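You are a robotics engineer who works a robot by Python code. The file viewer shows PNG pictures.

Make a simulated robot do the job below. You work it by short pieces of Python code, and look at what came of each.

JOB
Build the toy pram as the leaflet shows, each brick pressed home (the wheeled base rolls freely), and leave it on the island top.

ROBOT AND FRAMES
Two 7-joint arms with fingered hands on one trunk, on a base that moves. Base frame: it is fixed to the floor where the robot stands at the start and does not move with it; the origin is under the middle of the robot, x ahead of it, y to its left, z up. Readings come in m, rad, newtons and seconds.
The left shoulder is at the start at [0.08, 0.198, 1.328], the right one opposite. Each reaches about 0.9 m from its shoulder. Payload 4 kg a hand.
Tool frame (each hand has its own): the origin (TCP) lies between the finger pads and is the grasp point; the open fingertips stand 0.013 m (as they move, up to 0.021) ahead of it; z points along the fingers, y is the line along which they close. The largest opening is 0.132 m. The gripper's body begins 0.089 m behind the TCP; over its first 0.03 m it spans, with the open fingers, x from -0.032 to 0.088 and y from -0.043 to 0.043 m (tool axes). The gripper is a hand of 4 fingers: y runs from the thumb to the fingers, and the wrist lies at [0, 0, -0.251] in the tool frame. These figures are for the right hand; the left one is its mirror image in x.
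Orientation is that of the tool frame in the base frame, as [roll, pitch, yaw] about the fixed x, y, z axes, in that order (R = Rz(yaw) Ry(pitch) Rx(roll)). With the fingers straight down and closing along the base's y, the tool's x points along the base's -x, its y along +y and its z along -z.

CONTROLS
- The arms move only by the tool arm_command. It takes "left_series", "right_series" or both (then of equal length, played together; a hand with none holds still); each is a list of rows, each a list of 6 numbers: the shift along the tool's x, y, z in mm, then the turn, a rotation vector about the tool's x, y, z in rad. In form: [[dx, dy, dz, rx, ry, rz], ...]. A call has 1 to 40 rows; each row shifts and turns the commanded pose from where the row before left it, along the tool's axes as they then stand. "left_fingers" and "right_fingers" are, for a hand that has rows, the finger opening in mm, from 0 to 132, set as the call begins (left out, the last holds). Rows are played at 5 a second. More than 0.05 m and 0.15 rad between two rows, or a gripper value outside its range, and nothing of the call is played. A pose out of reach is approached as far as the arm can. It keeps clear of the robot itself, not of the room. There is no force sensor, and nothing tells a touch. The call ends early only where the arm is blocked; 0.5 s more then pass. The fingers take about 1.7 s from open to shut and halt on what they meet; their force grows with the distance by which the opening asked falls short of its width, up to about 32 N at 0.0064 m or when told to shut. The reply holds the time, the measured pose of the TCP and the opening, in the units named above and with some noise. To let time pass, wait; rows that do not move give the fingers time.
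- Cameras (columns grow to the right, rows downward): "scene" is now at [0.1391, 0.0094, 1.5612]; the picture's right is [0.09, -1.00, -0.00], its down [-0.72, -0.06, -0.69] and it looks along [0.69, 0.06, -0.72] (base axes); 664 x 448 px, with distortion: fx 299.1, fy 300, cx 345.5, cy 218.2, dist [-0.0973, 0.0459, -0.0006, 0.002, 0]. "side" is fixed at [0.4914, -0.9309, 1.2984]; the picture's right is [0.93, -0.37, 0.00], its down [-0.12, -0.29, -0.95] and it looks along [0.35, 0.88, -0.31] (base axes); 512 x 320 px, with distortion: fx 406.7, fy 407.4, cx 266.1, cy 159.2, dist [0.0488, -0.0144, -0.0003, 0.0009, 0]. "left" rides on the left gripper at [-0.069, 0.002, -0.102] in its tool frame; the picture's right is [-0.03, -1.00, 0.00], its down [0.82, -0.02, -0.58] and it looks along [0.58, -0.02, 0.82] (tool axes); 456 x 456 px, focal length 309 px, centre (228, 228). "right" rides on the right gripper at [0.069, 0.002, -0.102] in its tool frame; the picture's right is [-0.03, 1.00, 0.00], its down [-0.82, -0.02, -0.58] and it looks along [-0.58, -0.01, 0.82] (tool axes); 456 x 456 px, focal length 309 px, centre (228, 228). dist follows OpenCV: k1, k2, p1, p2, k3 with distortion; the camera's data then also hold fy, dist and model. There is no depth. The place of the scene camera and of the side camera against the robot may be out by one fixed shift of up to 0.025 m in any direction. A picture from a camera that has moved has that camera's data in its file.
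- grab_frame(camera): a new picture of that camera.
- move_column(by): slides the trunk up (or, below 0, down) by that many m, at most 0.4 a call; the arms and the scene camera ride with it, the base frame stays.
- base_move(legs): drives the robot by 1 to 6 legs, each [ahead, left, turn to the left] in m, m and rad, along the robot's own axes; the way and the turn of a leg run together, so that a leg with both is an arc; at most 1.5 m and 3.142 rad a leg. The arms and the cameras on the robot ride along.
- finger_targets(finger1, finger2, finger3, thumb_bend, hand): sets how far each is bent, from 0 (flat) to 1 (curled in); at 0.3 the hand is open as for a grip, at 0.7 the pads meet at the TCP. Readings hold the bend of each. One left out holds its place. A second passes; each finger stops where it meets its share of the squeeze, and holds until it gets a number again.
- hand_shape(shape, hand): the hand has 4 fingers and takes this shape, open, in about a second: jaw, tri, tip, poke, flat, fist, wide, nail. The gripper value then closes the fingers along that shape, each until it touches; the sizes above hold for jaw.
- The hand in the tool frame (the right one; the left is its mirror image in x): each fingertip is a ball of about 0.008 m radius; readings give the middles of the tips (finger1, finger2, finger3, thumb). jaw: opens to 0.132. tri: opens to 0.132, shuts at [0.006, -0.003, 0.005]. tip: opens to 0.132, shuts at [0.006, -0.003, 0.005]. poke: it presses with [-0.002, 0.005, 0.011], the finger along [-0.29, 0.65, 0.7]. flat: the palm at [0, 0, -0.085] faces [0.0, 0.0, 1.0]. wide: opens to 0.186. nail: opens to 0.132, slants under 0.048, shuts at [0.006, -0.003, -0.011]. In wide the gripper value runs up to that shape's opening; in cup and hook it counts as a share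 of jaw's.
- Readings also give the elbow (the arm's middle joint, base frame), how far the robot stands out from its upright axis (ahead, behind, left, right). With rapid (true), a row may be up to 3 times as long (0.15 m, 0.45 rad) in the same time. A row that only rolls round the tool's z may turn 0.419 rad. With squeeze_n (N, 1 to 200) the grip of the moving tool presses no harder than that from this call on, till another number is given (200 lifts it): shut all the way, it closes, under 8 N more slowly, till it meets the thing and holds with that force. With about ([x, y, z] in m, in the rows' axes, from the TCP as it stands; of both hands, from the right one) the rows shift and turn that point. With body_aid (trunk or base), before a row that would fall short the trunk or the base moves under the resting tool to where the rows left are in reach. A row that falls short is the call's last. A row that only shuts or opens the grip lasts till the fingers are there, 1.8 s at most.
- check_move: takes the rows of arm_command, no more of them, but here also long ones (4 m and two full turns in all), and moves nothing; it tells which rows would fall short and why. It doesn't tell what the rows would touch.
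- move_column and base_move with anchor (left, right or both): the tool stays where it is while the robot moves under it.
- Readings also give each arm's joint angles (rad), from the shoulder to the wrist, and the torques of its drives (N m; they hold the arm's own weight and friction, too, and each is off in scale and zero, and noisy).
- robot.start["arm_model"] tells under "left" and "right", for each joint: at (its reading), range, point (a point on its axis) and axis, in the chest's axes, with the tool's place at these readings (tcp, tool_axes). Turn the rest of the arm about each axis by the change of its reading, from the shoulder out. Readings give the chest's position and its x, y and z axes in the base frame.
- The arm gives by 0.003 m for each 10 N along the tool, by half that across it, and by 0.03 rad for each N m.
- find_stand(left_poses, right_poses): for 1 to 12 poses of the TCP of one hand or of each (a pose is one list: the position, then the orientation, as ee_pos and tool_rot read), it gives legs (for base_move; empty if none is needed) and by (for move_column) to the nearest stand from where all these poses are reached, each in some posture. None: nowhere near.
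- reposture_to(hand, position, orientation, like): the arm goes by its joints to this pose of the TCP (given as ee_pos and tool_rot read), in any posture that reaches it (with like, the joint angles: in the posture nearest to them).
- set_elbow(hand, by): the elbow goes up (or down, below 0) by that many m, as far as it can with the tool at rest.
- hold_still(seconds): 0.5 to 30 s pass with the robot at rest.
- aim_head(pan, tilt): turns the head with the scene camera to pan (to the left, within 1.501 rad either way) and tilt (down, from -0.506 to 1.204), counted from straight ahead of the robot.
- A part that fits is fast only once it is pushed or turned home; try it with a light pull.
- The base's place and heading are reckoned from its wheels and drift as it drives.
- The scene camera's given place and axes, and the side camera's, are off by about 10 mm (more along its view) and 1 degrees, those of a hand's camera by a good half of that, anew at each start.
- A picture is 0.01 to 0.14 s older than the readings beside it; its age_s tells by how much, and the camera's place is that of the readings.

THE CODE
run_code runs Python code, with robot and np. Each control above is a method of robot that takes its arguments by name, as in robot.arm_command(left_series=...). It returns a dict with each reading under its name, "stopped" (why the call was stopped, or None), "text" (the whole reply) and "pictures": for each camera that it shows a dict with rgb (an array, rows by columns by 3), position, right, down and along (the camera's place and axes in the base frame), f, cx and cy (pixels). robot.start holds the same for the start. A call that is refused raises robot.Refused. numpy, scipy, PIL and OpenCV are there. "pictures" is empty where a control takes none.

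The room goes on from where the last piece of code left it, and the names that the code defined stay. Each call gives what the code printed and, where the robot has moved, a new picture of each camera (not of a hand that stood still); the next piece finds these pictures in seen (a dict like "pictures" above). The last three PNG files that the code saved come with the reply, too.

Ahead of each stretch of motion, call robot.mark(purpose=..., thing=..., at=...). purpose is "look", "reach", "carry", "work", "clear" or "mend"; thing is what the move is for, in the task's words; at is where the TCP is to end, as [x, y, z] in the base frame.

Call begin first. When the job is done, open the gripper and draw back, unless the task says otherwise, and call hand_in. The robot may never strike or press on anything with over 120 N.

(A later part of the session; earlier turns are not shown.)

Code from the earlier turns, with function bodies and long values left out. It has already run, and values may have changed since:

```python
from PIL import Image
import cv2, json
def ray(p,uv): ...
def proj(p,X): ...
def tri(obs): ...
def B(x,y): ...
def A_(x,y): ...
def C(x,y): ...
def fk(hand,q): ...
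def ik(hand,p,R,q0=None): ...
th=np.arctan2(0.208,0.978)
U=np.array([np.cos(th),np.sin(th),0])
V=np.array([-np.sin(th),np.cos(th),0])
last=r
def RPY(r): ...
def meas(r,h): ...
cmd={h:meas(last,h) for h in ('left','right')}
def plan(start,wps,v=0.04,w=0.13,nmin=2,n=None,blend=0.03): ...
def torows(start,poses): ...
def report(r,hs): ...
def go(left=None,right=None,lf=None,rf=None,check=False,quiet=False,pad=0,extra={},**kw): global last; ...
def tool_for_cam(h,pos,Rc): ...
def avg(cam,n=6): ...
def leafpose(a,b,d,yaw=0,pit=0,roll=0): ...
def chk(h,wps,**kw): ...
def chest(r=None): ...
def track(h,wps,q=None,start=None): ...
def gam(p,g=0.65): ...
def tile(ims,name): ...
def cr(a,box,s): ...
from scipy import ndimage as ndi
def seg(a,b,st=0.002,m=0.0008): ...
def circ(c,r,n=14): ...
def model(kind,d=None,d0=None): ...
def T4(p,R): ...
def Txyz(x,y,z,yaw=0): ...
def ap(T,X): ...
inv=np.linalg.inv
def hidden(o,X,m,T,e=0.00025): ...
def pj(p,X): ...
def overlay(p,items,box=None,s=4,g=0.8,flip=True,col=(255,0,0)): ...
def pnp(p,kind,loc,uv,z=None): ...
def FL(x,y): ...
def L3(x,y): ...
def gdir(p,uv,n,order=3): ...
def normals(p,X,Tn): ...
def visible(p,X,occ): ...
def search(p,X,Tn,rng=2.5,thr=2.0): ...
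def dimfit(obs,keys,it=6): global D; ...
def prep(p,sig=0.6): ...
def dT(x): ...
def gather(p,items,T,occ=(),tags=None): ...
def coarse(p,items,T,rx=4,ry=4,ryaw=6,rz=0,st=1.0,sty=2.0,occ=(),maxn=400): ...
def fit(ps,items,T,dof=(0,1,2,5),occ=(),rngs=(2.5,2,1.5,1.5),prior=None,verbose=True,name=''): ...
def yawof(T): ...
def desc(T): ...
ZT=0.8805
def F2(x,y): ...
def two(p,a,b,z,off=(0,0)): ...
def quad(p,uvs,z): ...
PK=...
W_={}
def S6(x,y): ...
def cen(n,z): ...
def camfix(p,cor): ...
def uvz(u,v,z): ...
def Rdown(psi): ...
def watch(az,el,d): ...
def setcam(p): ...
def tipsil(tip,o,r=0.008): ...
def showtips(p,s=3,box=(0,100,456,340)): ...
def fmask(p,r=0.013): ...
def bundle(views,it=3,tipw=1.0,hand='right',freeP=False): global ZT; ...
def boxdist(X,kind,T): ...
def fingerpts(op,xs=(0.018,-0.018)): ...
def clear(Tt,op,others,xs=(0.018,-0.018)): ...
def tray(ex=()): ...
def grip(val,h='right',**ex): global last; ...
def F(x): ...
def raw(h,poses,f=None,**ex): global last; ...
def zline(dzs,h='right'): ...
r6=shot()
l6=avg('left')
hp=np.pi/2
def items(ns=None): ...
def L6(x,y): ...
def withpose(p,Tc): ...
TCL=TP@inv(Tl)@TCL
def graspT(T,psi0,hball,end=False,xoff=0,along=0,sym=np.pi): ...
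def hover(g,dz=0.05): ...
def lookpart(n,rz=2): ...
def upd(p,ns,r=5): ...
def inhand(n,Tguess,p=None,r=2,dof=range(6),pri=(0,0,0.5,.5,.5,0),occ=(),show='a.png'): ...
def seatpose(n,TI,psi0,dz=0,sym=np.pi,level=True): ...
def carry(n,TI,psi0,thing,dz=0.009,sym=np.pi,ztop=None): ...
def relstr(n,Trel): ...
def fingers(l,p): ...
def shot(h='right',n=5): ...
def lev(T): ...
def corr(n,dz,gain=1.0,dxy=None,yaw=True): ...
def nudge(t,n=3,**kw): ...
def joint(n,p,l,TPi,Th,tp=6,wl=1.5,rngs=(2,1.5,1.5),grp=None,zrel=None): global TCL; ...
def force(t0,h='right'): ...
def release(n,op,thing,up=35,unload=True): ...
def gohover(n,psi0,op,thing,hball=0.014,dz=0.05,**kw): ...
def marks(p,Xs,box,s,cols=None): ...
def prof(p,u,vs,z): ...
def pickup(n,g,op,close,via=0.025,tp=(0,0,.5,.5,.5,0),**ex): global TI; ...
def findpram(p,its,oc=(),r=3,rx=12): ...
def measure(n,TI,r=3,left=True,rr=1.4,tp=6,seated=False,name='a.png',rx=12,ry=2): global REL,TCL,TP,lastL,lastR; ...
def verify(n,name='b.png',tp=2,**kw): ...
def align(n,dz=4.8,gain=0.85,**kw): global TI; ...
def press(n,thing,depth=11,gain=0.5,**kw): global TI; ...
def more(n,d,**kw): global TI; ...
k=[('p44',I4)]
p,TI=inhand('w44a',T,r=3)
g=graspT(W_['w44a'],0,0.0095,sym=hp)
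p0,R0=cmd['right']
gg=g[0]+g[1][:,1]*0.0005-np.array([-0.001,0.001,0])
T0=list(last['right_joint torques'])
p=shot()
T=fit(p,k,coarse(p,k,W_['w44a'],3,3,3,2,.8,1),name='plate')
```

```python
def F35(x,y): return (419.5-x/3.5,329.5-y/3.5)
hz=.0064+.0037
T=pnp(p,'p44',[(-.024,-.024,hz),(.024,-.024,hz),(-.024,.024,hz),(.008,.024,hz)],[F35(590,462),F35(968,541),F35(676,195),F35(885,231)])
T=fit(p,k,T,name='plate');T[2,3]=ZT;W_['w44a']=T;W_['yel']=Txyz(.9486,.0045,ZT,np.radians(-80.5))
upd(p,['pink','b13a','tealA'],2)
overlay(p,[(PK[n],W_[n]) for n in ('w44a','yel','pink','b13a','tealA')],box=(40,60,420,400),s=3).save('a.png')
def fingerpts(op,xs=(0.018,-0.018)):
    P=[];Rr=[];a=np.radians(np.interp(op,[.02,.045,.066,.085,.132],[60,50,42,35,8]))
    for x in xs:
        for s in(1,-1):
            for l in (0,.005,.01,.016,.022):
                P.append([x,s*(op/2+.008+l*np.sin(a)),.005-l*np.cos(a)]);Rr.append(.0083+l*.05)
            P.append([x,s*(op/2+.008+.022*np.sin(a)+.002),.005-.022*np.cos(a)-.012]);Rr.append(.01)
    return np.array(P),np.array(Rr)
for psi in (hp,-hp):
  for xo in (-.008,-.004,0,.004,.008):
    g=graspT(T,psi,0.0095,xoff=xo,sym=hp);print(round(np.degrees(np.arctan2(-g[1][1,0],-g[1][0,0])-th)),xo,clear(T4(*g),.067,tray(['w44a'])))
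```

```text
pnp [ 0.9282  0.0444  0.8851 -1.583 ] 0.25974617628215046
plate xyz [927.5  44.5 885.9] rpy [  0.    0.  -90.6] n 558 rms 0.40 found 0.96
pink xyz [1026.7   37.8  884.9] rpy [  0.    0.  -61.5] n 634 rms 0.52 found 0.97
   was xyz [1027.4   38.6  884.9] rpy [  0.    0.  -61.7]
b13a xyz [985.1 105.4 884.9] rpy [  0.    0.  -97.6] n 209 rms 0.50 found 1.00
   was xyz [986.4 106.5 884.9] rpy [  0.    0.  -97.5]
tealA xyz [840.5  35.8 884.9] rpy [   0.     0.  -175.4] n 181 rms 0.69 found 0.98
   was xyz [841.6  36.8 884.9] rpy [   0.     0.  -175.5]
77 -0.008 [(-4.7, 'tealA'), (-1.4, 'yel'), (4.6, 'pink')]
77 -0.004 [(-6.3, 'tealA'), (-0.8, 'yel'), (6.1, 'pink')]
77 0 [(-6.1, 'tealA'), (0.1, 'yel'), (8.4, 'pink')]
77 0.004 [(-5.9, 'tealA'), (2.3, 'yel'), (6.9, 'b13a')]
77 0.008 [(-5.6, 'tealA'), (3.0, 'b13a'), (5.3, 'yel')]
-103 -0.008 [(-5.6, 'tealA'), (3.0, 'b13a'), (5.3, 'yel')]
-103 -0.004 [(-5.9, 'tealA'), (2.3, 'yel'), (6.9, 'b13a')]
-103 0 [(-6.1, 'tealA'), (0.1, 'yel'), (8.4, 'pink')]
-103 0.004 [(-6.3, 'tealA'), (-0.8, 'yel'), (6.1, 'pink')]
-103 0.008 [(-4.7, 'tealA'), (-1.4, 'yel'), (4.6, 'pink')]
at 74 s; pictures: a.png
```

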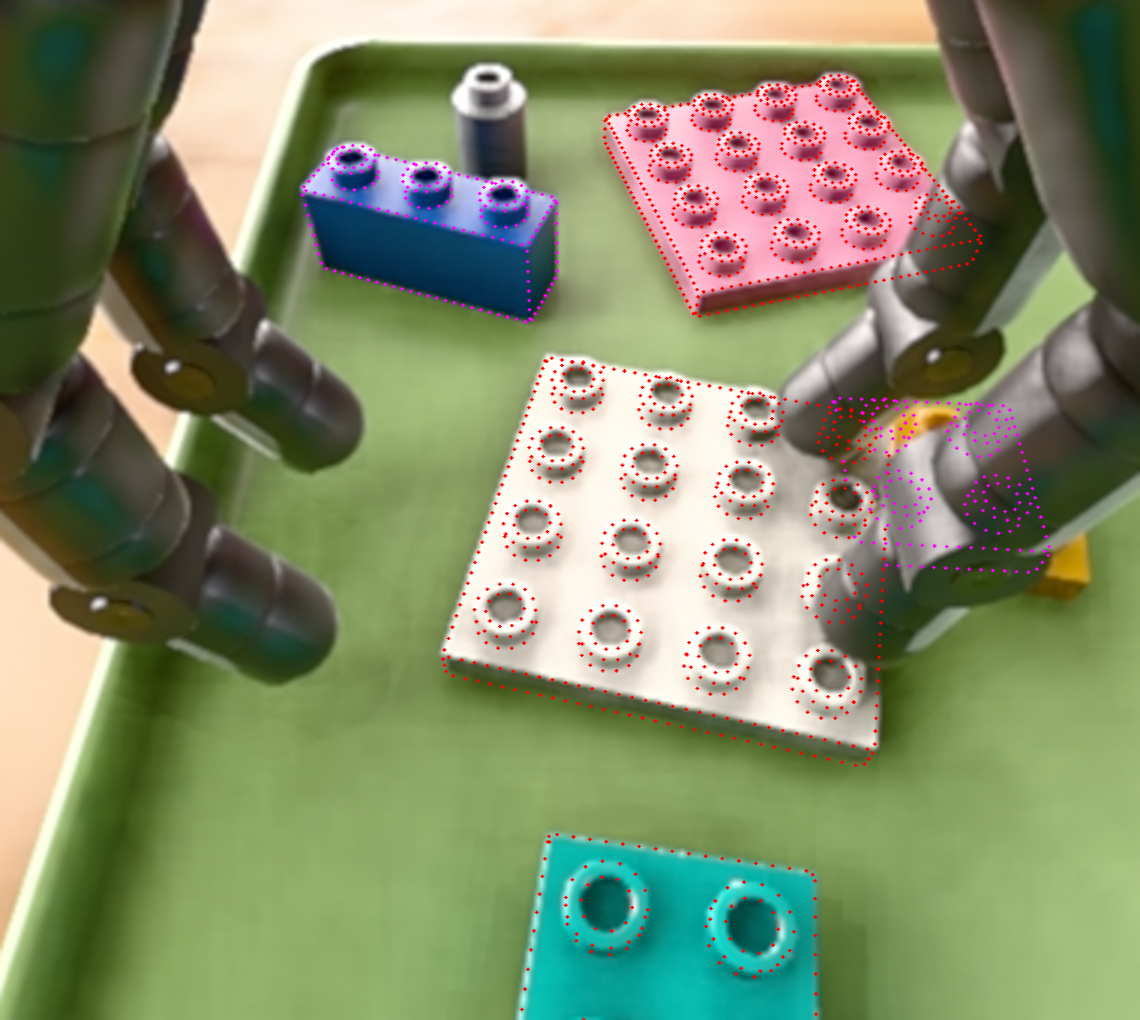

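```python
W_['yel']=W_['yel'].copy();W_['yel'][:3,3]+=-0.005*V-0.004*U
T=W_['w44a'];g=graspT(T,0,0.0095,xoff=-0.018-0.013,sym=hp);print(clear(T4(*g),.070,tray(['w44a'])))
p0,R0=cmd['right'];robot.mark(purpose='mend',thing='white 4x4 plate (step 3)',at=F(g[0]))
gg=g[0]-np.array([-0.0012,0.0,0])
go(right=[(p0+[0,0,0.022],R0),(gg+[0,0,0.03],g[1]),(gg+[0,0,0.012],g[1]),(gg-[0,0,0.002],g[1])],rf=70,v=0.015,blend=0.006);print('F',force(T0),last['right_joint torques'])
p=shot();fmask(p);T=fit(p,k,coarse(p,k,W_['w44a'],3,3,3,2,.8,1),name='plate');print(desc(inv(p['tool'])@T),last['right_fingertips'])
cr(gam(p,.9),(40,130,420,380),3.5).rotate(180).save('b.png')
```

```text
[(6.8, 'yel'), (12.6, 'tealA'), (44.6, 'karch')]
t 76.1 stopped None chest z 1.3333
right pos [0.8959 0.0448 0.8987] uvz [ 0.8856 -0.1426  0.8987] err mm [-1.8353  0.0055  1.2878] rot err [ 0.0006 -0.004   0.0027] open 0.0701 q [-0.37, 0.421, 0.288, 1.227, 2.154, 2.503, 1.159]
F 7.009233261922897 [0.44, 7.97, 11.3, 3.6, -0.27, 0.29, -0.04]
plate xyz [926.8  45.2 884.8] rpy [  0.    0.  -90.5] n 671 rms 0.36 found 0.98
xyz [-30.8   0.6  14. ] rpy [179.8   0.  -90. ] [[0.0185, 0.0429, 0.0047], [-0.0172, 0.0427, 0.0053], [-0.0181, -0.0429, 0.0043], [0.0179, -0.0431, 0.0051]]
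at 76 s; pictures: scene, right, side, b.png
```

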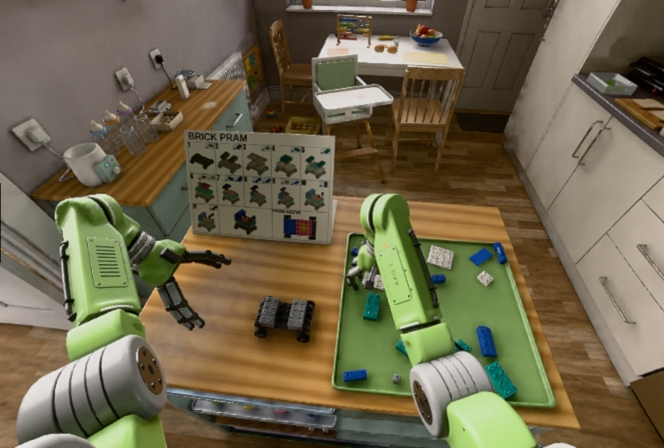

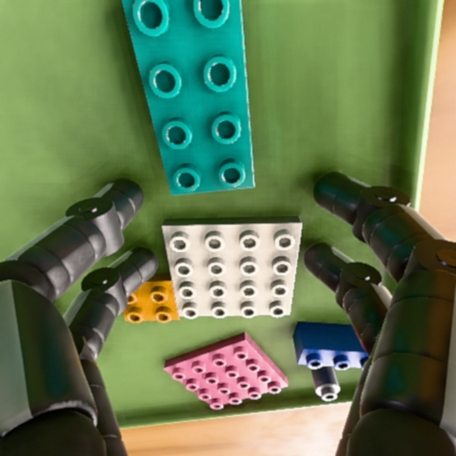

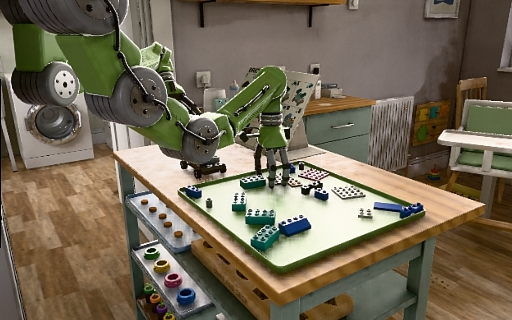

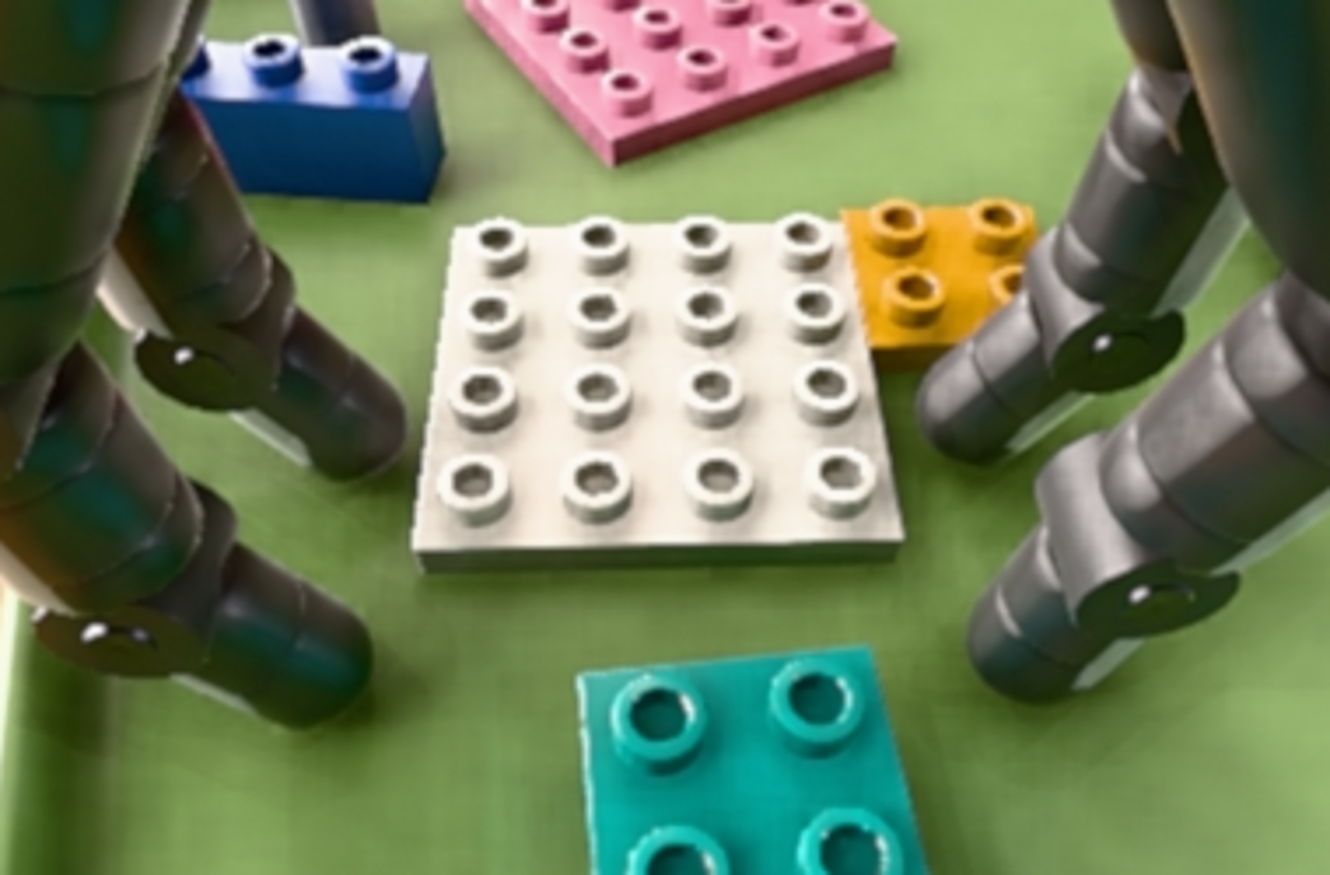

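```python
W_['w44a']=lev(T);upd(p,['yel'],7)
grip(58,squeeze_n=5);print('F',force(T0))
p,TI=inhand('w44a',T,r=2,show=None)
cr(gam(p,.9),(90,190,370,350),4.5).rotate(180).save('b.png')
```

```text
yel xyz [945.4  -2.2 884.9] rpy [  0.    0.  -89.9] n 148 rms 0.40 found 0.97
   was xyz [945.7  -1.2 884.9] rpy [  0.    0.  -80.5]
t 77.2 stopped None chest z 1.3332
right pos [0.8959 0.0449 0.8989] uvz [ 0.8856 -0.1425  0.8989] err mm [-1.8353  0.1055  1.4878] rot err [-0.0016 -0.006   0.0027] open 0.0555 q [-0.37, 0.419, 0.29, 1.229, 2.15, 2.505, 1.159]
[[0.0187, 0.0342, 0.0045], [-0.018, 0.0356, 0.0044], [-0.0184, -0.0359, 0.0047], [0.0185, -0.0351, 0.0052]] [0.54, 0.53, 0.53, 0.53]
F 7.4634103583156834
held w44a xyz [926.8  44.2 885.6] rpy [ -0.1   0.  -90.2] n 635 rms 0.37 found 0.97
  in tool xyz [-30.8  -0.4  13.5] rpy [179.6  -0.1 -90.2]
at 77 s; pictures: scene, right, side, b.png
```

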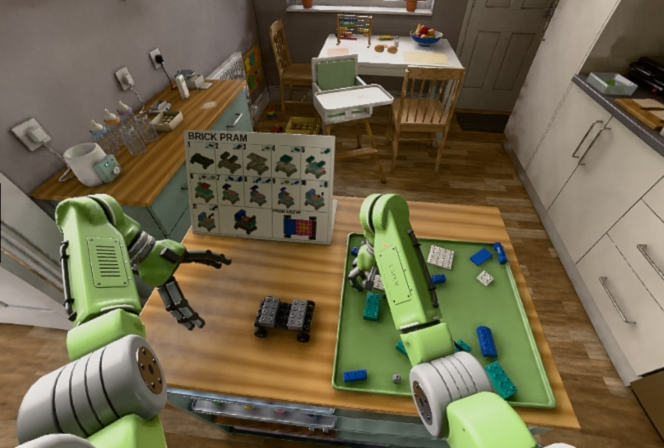

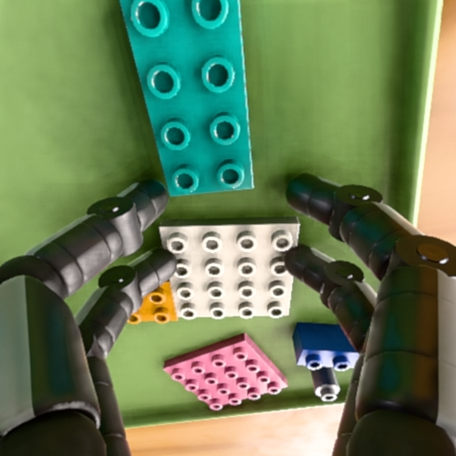

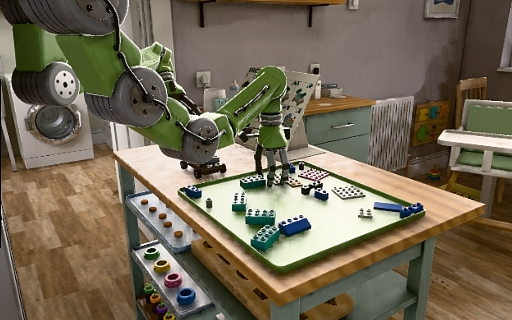

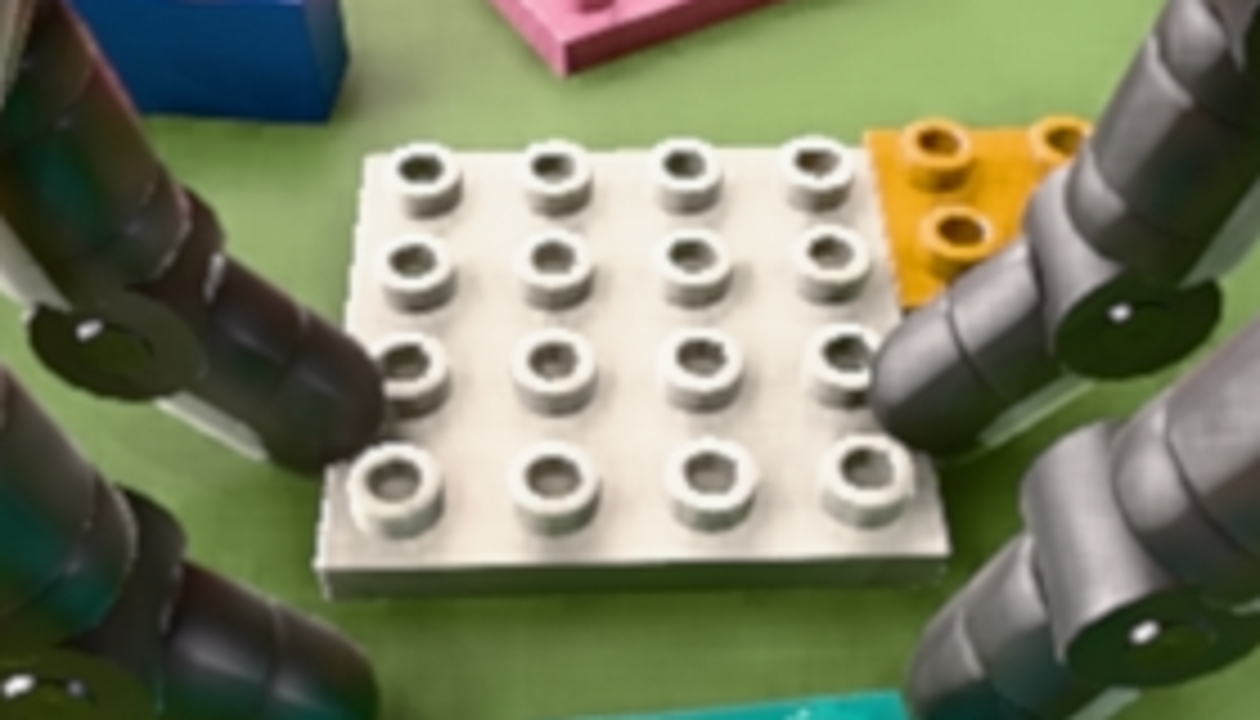

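```python
robot.mark(purpose='carry',thing='white 4x4 plate (step 3)',at=F(cmd['right'][0]+[0,0,0.015]))
raw('right',zline([0,0,3,8,15]),f=49,squeeze_n=5);print(last['right_fingertips'],last['right_bend'])
p=shot();fmask(p)
for nm,Tg in (('in hand',p['tool']@TI),('on tray',W_['w44a'])):
    T=fit(p,k,coarse(p,k,Tg,3,3,3,2,.8,1),dof=range(6),name=nm);print(desc(inv(p['tool'])@T))
cr(gam(p,.9),(90,150,370,350),4.5).rotate(180).save('b.png')
```

```text
t 79.1 stopped None chest z 1.3343
right pos [0.8968 0.0446 0.9118] uvz [ 0.8865 -0.1429  0.9118] err mm [-0.9353 -0.1945 -0.6122] rot err [-0.0026 -0.003   0.0017] open 0.0493 q [-0.372, 0.41, 0.335, 1.222, 2.094, 2.574, 1.103]
   torq [0.58, 10.67, 14.59, 4.76, -0.11, 0.1, -0.04]
[[0.0185, 0.0325, 0.0051], [-0.0181, 0.0329, 0.0049], [-0.0181, -0.0333, 0.005], [0.0184, -0.0323, 0.0053]] [0.56, 0.55, 0.55, 0.55]
in hand xyz [931.1  42.7 897.5] rpy [ -1.5   0.7 -91.3] n 596 rms 0.60 found 0.61
xyz [-34.3  -1.5  14.4] rpy [178.3  -0.8 -89.2]
on tray xyz [928.1  42.8 885.2] rpy [ -0.2   0.1 -90.1] n 616 rms 0.36 found 0.98
xyz [-31.2  -1.5  26.7] rpy [179.7  -0.2 -90.4]
at 79 s; pictures: scene, right, side, b.png
```

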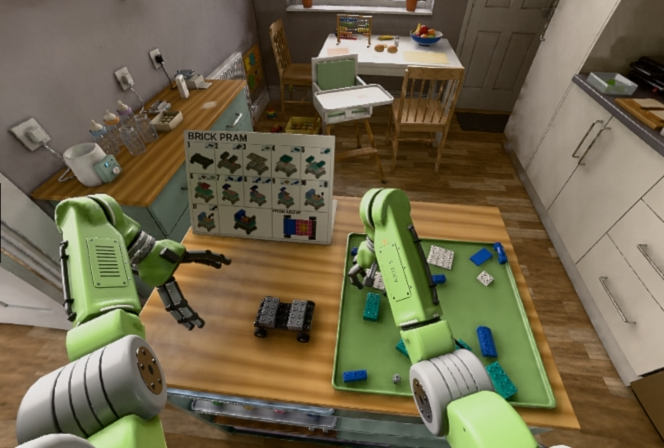

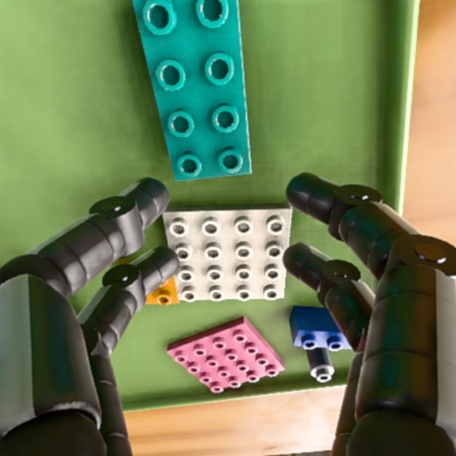

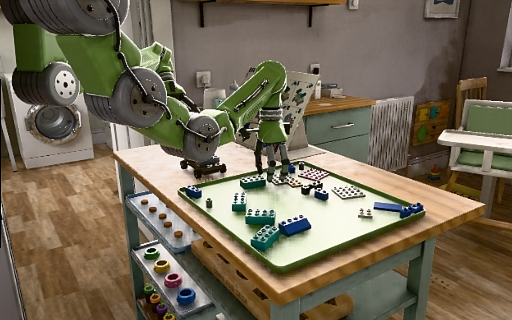

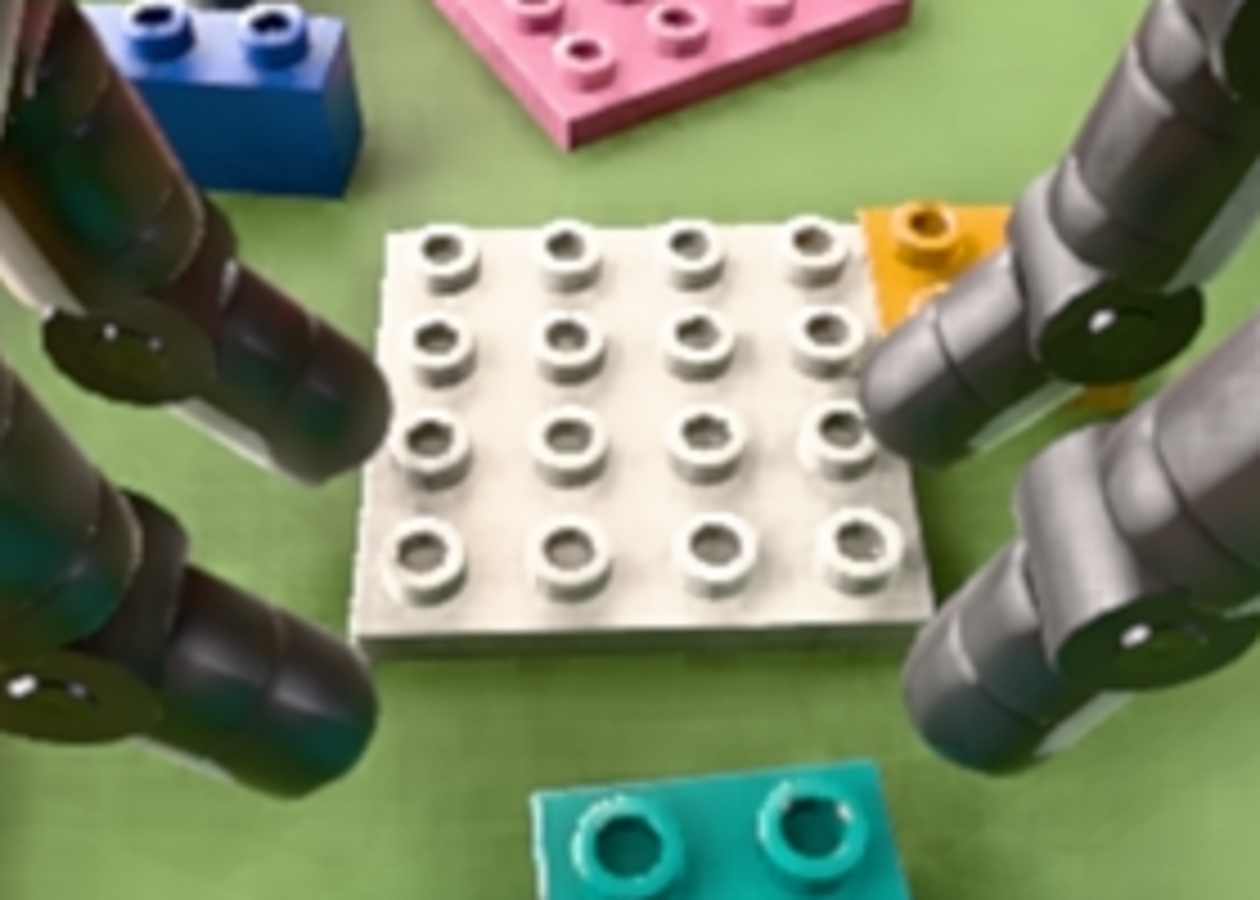

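```python
T=lev(T);T[2,3]=ZT;W_['w44a']=T;upd(p,['yel'],2)
g=graspT(T,0,0.0095,xoff=-0.018-0.009,sym=hp);print(clear(T4(*g),.066,tray(['w44a'])))
e=meas(last,'right')[0]-cmd['right'][0];gg=np.r_[g[0][:2]-np.array([-0.0014,0]),0.8979]
robot.mark(purpose='mend',thing='white 4x4 plate (step 3)',at=F(gg));T0=list(last['right_joint torques'])
raw('right',[(gg+[0,0,d*1e-3],g[1]) for d in (15,13,7,2,0)],f=68);print('F',force(T0))
p=shot();fmask(p);T=fit(p,k,coarse(p,k,W_['w44a'],2,2,2,2,.8,1),name='plate');print(desc(inv(p['tool'])@T))
grip(58.5);print('F',force(T0));p,TI=inhand('w44a',T,r=2,show=None)
raw('right',zline([2,5,10,14]));print(last['right_fingertips'])
p=shot();fmask(p)
for nm,Tg in (('in hand',p['tool']@TI),('on tray',W_['w44a'])):
    T=fit(p,k,coarse(p,k,Tg,3,3,3,2,.8,1),dof=range(6),name=nm);print(desc(inv(p['tool'])@T))
cr(gam(p,.9),(90,150,370,350),4.5).rotate(180).save('b.png')
```

```text
yel xyz [947.1  -4.7 884.9] rpy [  0.    0.  -89.6] n 48 rms 0.33 found 0.98
   was xyz [945.4  -2.2 884.9] rpy [  0.    0.  -89.9]
[(4.2, 'yel'), (14.3, 'tealA'), (42.7, 'karch')]
t 80.5 stopped None chest z 1.3344
right pos [0.9014 0.0431 0.8996] uvz [ 0.8906 -0.1454  0.8996] err mm [-1.0702  0.2908  1.7   ] rot err [-0.0026 -0.004   0.0026] open 0.0675 q [-0.363, 0.429, 0.286, 1.218, 2.155, 2.498, 1.145]
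   torq [1.22, 8.97, 12.63, 4.11, -0.39, 0.39, -0.15]
F 3.5581743139179927
plate xyz [928.1  43.1 885.6] rpy [  0.    0.  -90.1] n 674 rms 0.37 found 0.98
xyz [-26.6  -0.   14.1] rpy [179.8  -0.1 -89.8]
t 81.6 stopped None chest z 1.3343
right pos [0.9014 0.0433 0.8996] uvz [ 0.8907 -0.1452  0.8996] err mm [-1.0702  0.4908  1.7   ] rot err [-0.0026 -0.004   0.0026] open 0.0591 q [-0.363, 0.431, 0.284, 1.216, 2.157, 2.496, 1.147]
[[0.0177, 0.0374, 0.0048], [-0.0177, 0.0382, 0.0051], [-0.0178, -0.0378, 0.0051], [0.0178, -0.0363, 0.0052]] [0.52, 0.52, 0.52, 0.52]
F 4.438284211503849
held w44a xyz [928.   42.8 885.7] rpy [ -0.1  -0.1 -90.1] n 654 rms 0.38 found 0.99
  in tool xyz [-26.6  -0.5  14. ] rpy [179.6  -0.1 -89.9]
t 82.8 stopped None chest z 1.3343
right pos [0.9014 0.0423 0.9114] uvz [ 0.8905 -0.1461  0.9114] err mm [-1.0702 -0.5092 -0.5   ] rot err [-0.0056 -0.003   0.0004] open 0.0587 q [-0.363, 0.424, 0.325, 1.21, 2.105, 2.56, 1.098]
   torq [0.35, 10.78, 15.09, 4.93, -0.33, 0.33, -0.12]
[[0.017, 0.0383, 0.0054], [-0.0185, 0.0359, 0.0055], [-0.0183, -0.037, 0.0053], [0.0178, -0.0363, 0.0052]]
in hand xyz [927.2  40.1 893.6] rpy [ -0.4   0.6 -89.9] n 634 rms 0.56 found 0.62
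xyz [-25.7  -2.   17.9] rpy [179.5  -0.9 -90.1]
on tray xyz [928.1  41.8 886.3] rpy [ -0.1  -0.1 -90.1] n 656 rms 0.38 found 0.96
xyz [-26.6  -0.3  25.2] rpy [179.8  -0.3 -90. ]
at 83 s; pictures: scene, right, side, b.png
```

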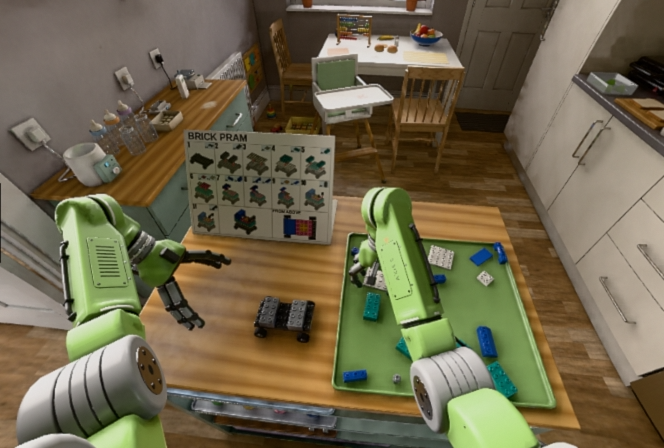

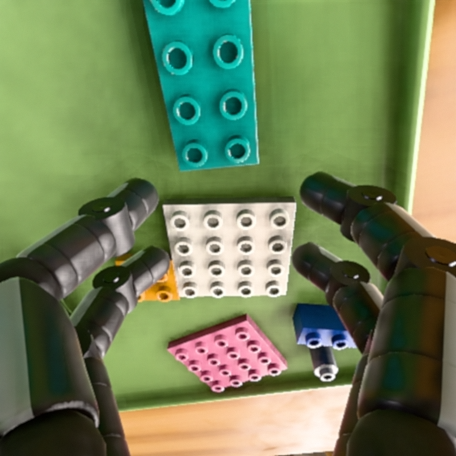

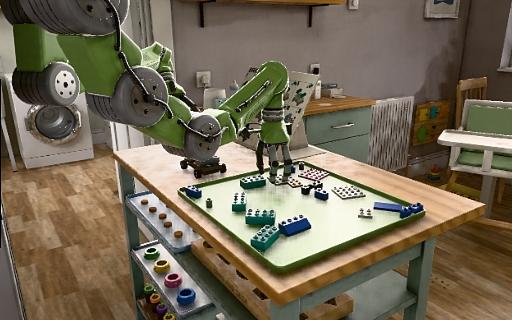

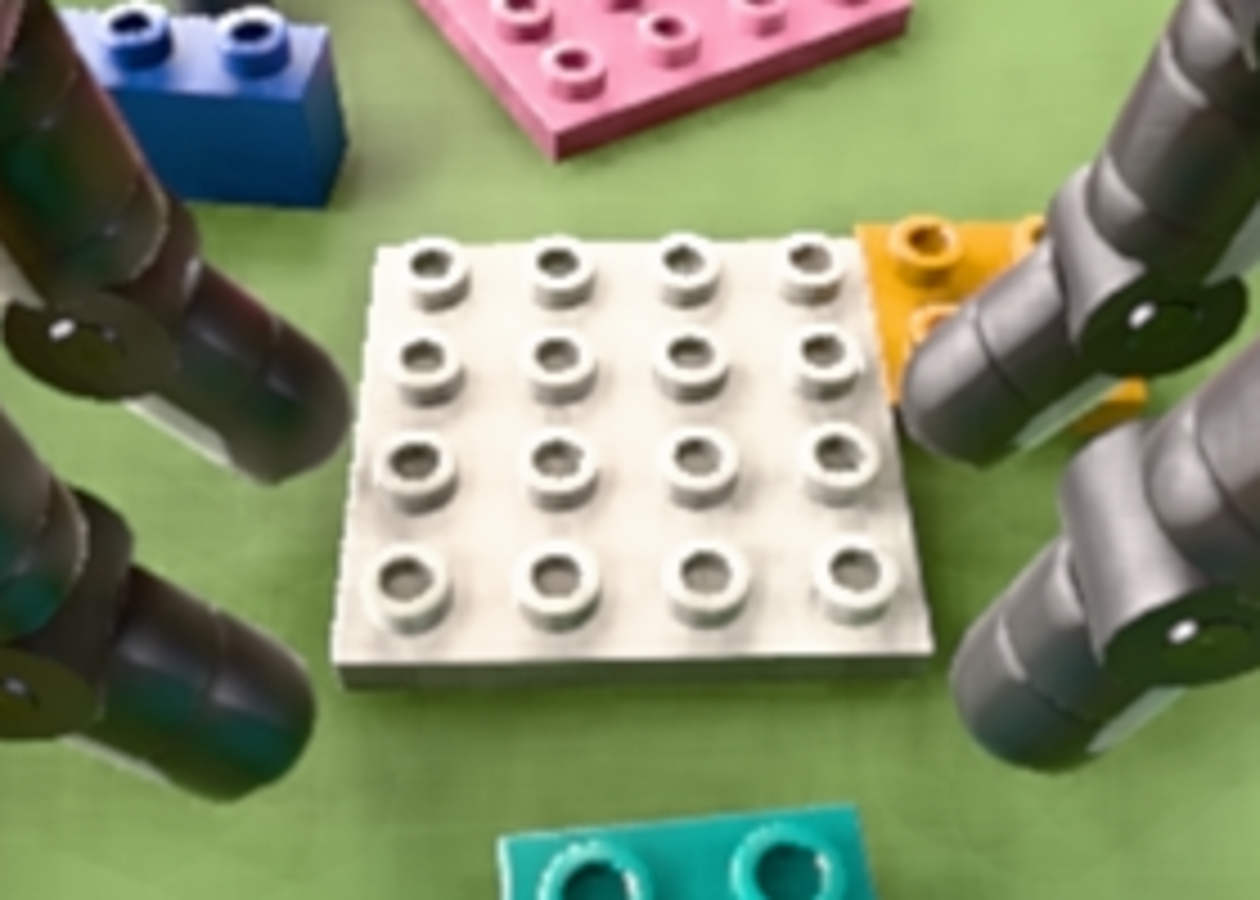

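```python
def rect(l,Tt,x0,ys,zs,res=0.0001):
    yy,zz=np.meshgrid(np.arange(ys[0],ys[1],res),np.arange(zs[0],zs[1],res));X=ap(Tt,np.c_[np.full(yy.size,x0),yy.ravel(),zz.ravel()]);q=pj(l,X)
    a=gam(l,.7);im=np.stack([ndi.map_coordinates(a[...,c],[q[:,1],q[:,0]],order=3).reshape(yy.shape) for c in range(3)],-1).clip(0,255).astype(np.uint8).copy()
    return im,lambda y,z:(int((y-ys[0])/res),int((z-zs[0])/res))
ims=[]
for l,q in ((lastL,lastR),(l6,r6)):
    im,f=rect(l,q['tool'],-0.018,(-0.08,0.08),(-0.035,0.02))
    for t in q['tips'][[1,2]]: cv2.circle(im,f(t[1],t[2]),80,(255,0,0),1);cv2.circle(im,f(t[1],t[2]),3,(255,0,0),-1)
    ims.append(im)
Image.fromarray(np.vstack(ims)).save('a.png')
l=avg('left',10);withpose(l,TCL);c=pj(l,meas(last,'right')[0][None])[0].astype(int);cr(gam(l,.7),(c[0]-50,c[1]-25,c[0]+50,c[1]+45),12).rotate(180).save('b.png')
s=avg('side',10);c=proj(s,meas(last,'right')[0]).astype(int)[0];cr(gam(s,.8),(c[0]-40,c[1]-50,c[0]+40,c[1]+25),12).save('c.png')
```

```text
at 83 s; pictures: a.png, b.png, c.png
```

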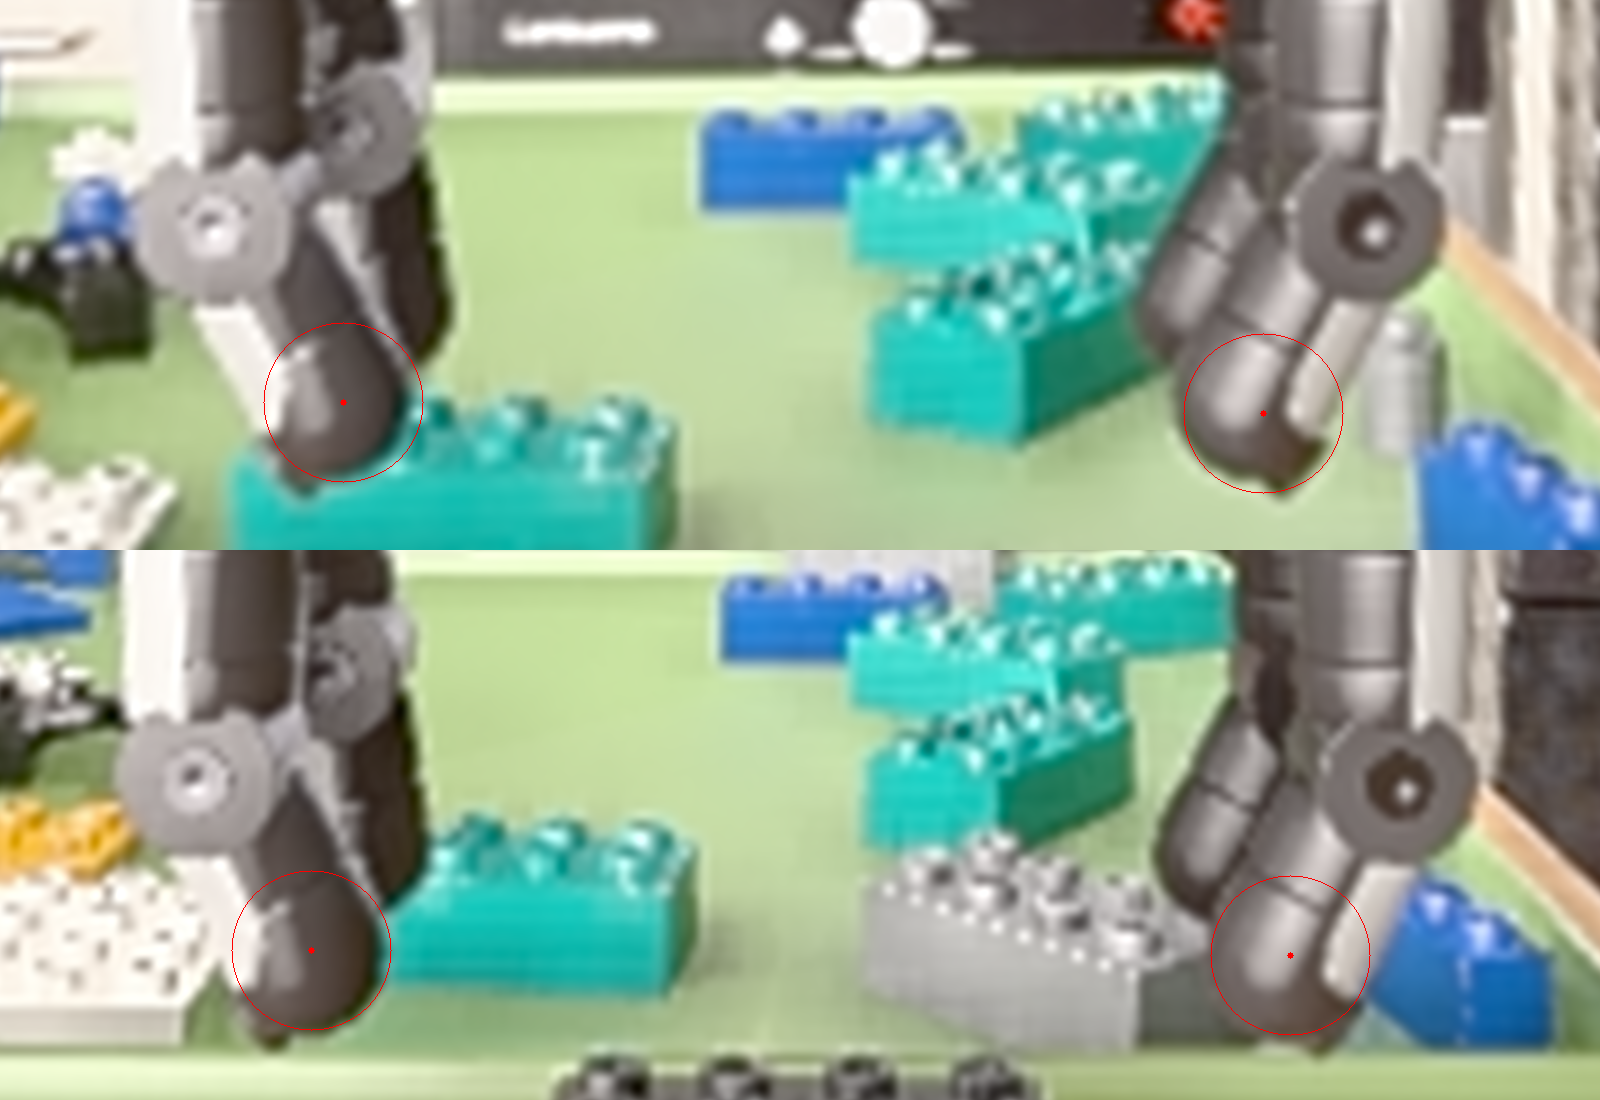

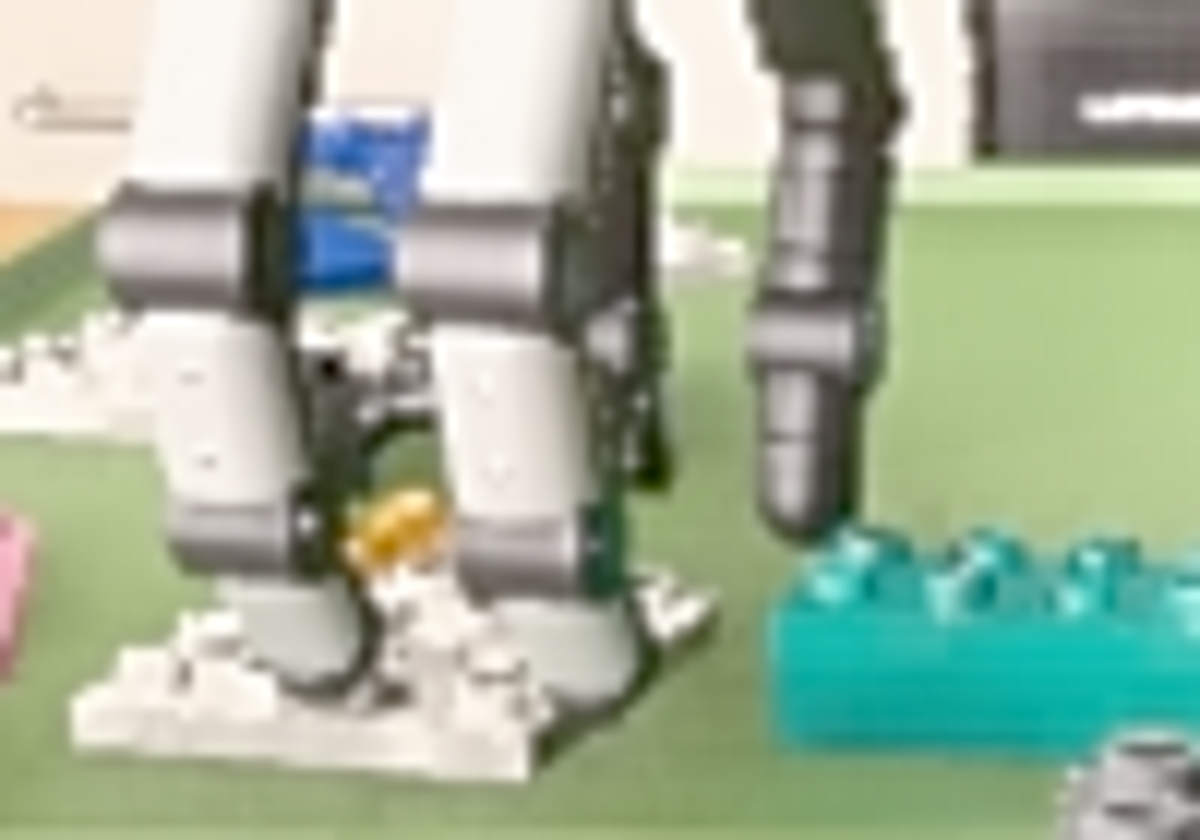

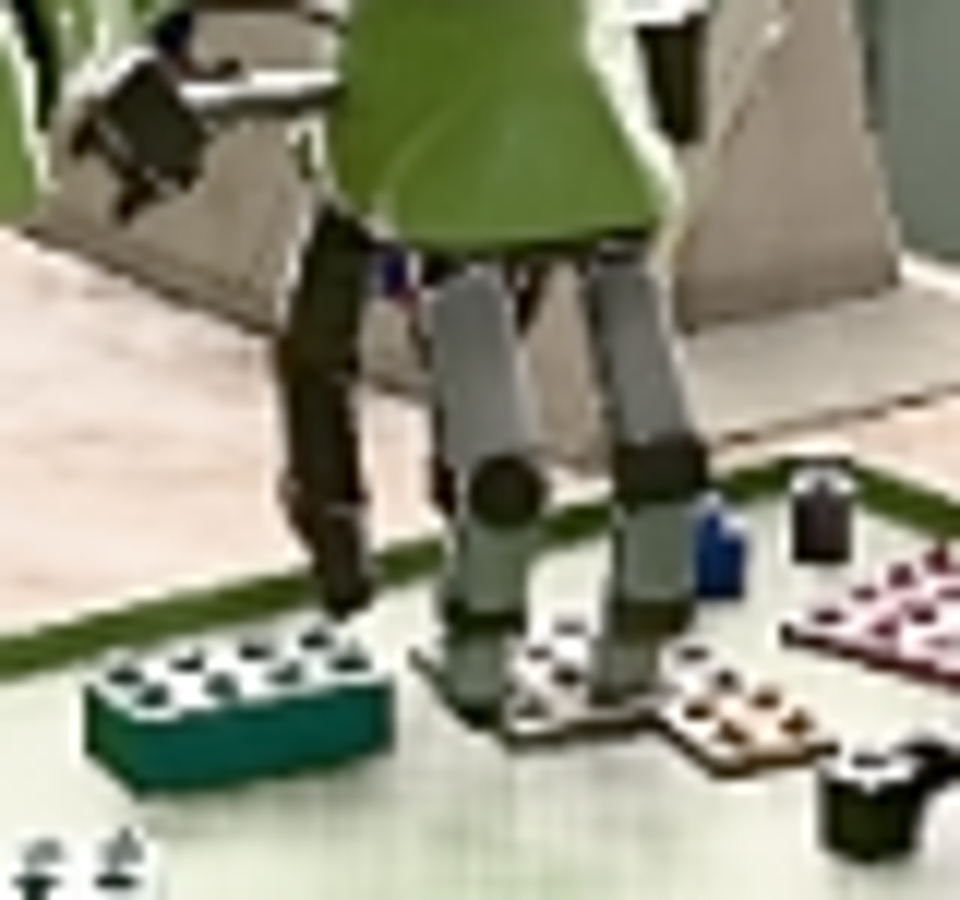

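```python
T=lev(T);T[2,3]=ZT;W_['w44a']=T
g=graspT(T,hp,0.0095,sym=hp);p0,R0=cmd['right'];hv=(np.r_[g[0][:2]+[0.0014,0],0.938],g[1])
robot.mark(purpose='mend',thing='white 4x4 plate (step 3)',at=F(g[0]+[0,0,0.006]))
go(right=[(p0+[0,0,0.02],R0),hv],v=0.03,blend=0.015)
def ft(a,b=None,h='right'):
    """a: near pair (finger1, thumb); b: far pair"""
    global last
    if b is None: b=a
    a=a if isinstance(a,(list,tuple)) else (a,a);b=b if isinstance(b,(list,tuple)) else (b,b)
    last=robot.finger_targets(finger1=a[0],thumb_bend=a[1],finger2=b[0],finger3=b[1],hand=h);print('t',last['time_s'],last['stopped'],last[h+'_fingertips'],last[h+'_bend'],last[h+'_opening'],'z',last[h+'_ee_pos'][2]);return last
ft(0.1)
l=withpose(avg('left',6),TCL);c=pj(l,meas(last,'right')[0][None])[0].astype(int);cr(gam(l,.7),(c[0]-60,c[1]-70,c[0]+60,c[1]+50),8).rotate(180).save('b.png')
```

```text
t 86.2 stopped None chest z 1.3343
right pos [0.9281 0.0443 0.938 ] uvz [ 0.917  -0.1497  0.938 ] err mm [-1.3713  2.5178  0.    ] rot err [-0.007   0.0006  0.0001] open 0.0587 q [-0.337, 0.422, 0.586, 0.906, 2.173, 2.471, -0.429]
t 87.5 None [[0.0177, 0.0497, 0.0045], [-0.017, 0.049, 0.005], [-0.0183, -0.0497, 0.0049], [0.0178, -0.0574, 0.0039]] [0.45, 0.45, 0.45, 0.45] 0.0908 z 0.938
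at 87 s; pictures: scene, right, side, b.png
```

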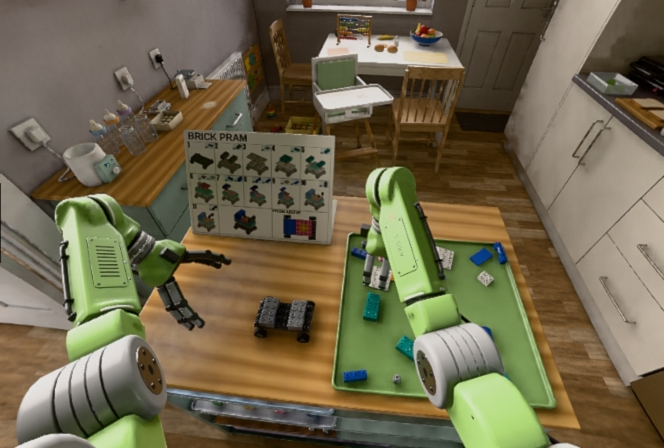

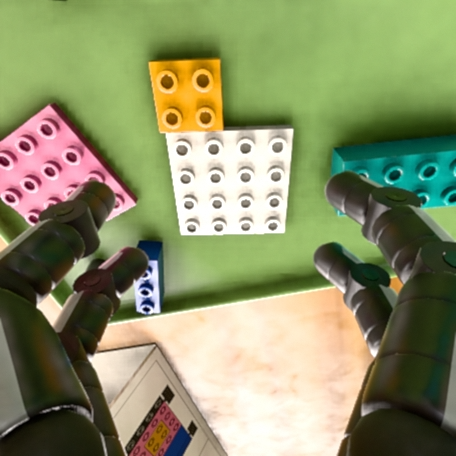

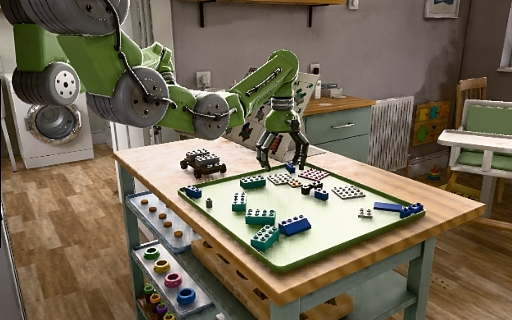

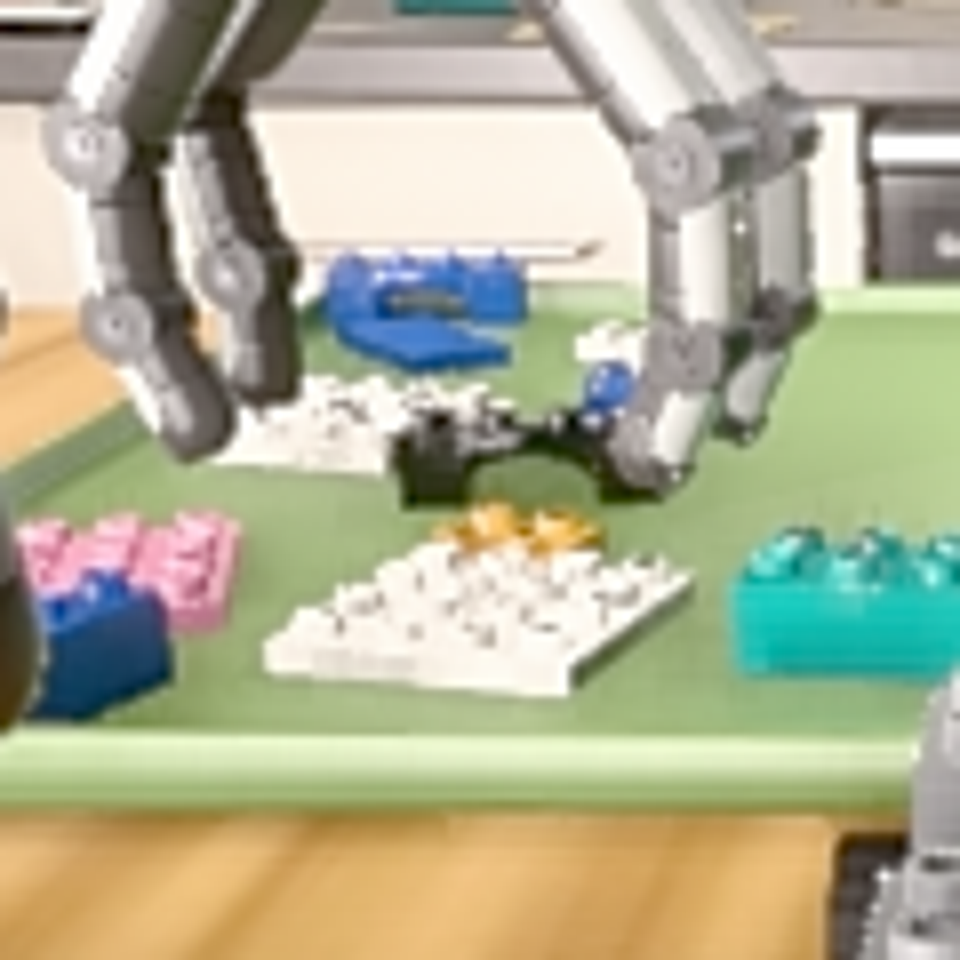

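```python
raw('right',zline([0]),squeeze_n=200);print(last['right_bend'],last['right_fingertips'])
ft(0.1)
def sideview(name='b.png',s=8):
    l=withpose(avg('left',6),TCL);c=pj(l,meas(last,'right')[0][None])[0].astype(int);cr(gam(l,.7),(c[0]-60,c[1]-50,c[0]+60,c[1]+70),s).rotate(180).save(name)
sideview()
```

```text
t 88.2 stopped None chest z 1.3336
right pos [0.9282 0.0443 0.938 ] uvz [ 0.9171 -0.1498  0.938 ] err mm [-1.2713  2.5178  0.    ] rot err [-0.007   0.0006 -0.0019] open 0.1356 q [-0.337, 0.422, 0.586, 0.908, 2.171, 2.473, -0.428]
   torq [0.67, 11.0, 15.69, 5.27, -0.27, 0.15, -0.09]
[0.3, 0.3, 0.3, 0.34] [[0.0177, 0.075, 0.0019], [-0.0175, 0.0739, 0.0022], [-0.0179, -0.0752, 0.0024], [0.018, -0.0764, 0.0024]]
t 89.3 None [[0.0186, 0.0946, -0.0062], [-0.0181, 0.0947, -0.0054], [-0.0181, -0.0944, -0.0051], [0.0178, -0.0934, -0.0059]] [0.09, 0.1, 0.09, 0.09] 0.1739 z 0.938
at 89 s; pictures: scene, right, side, b.png
```

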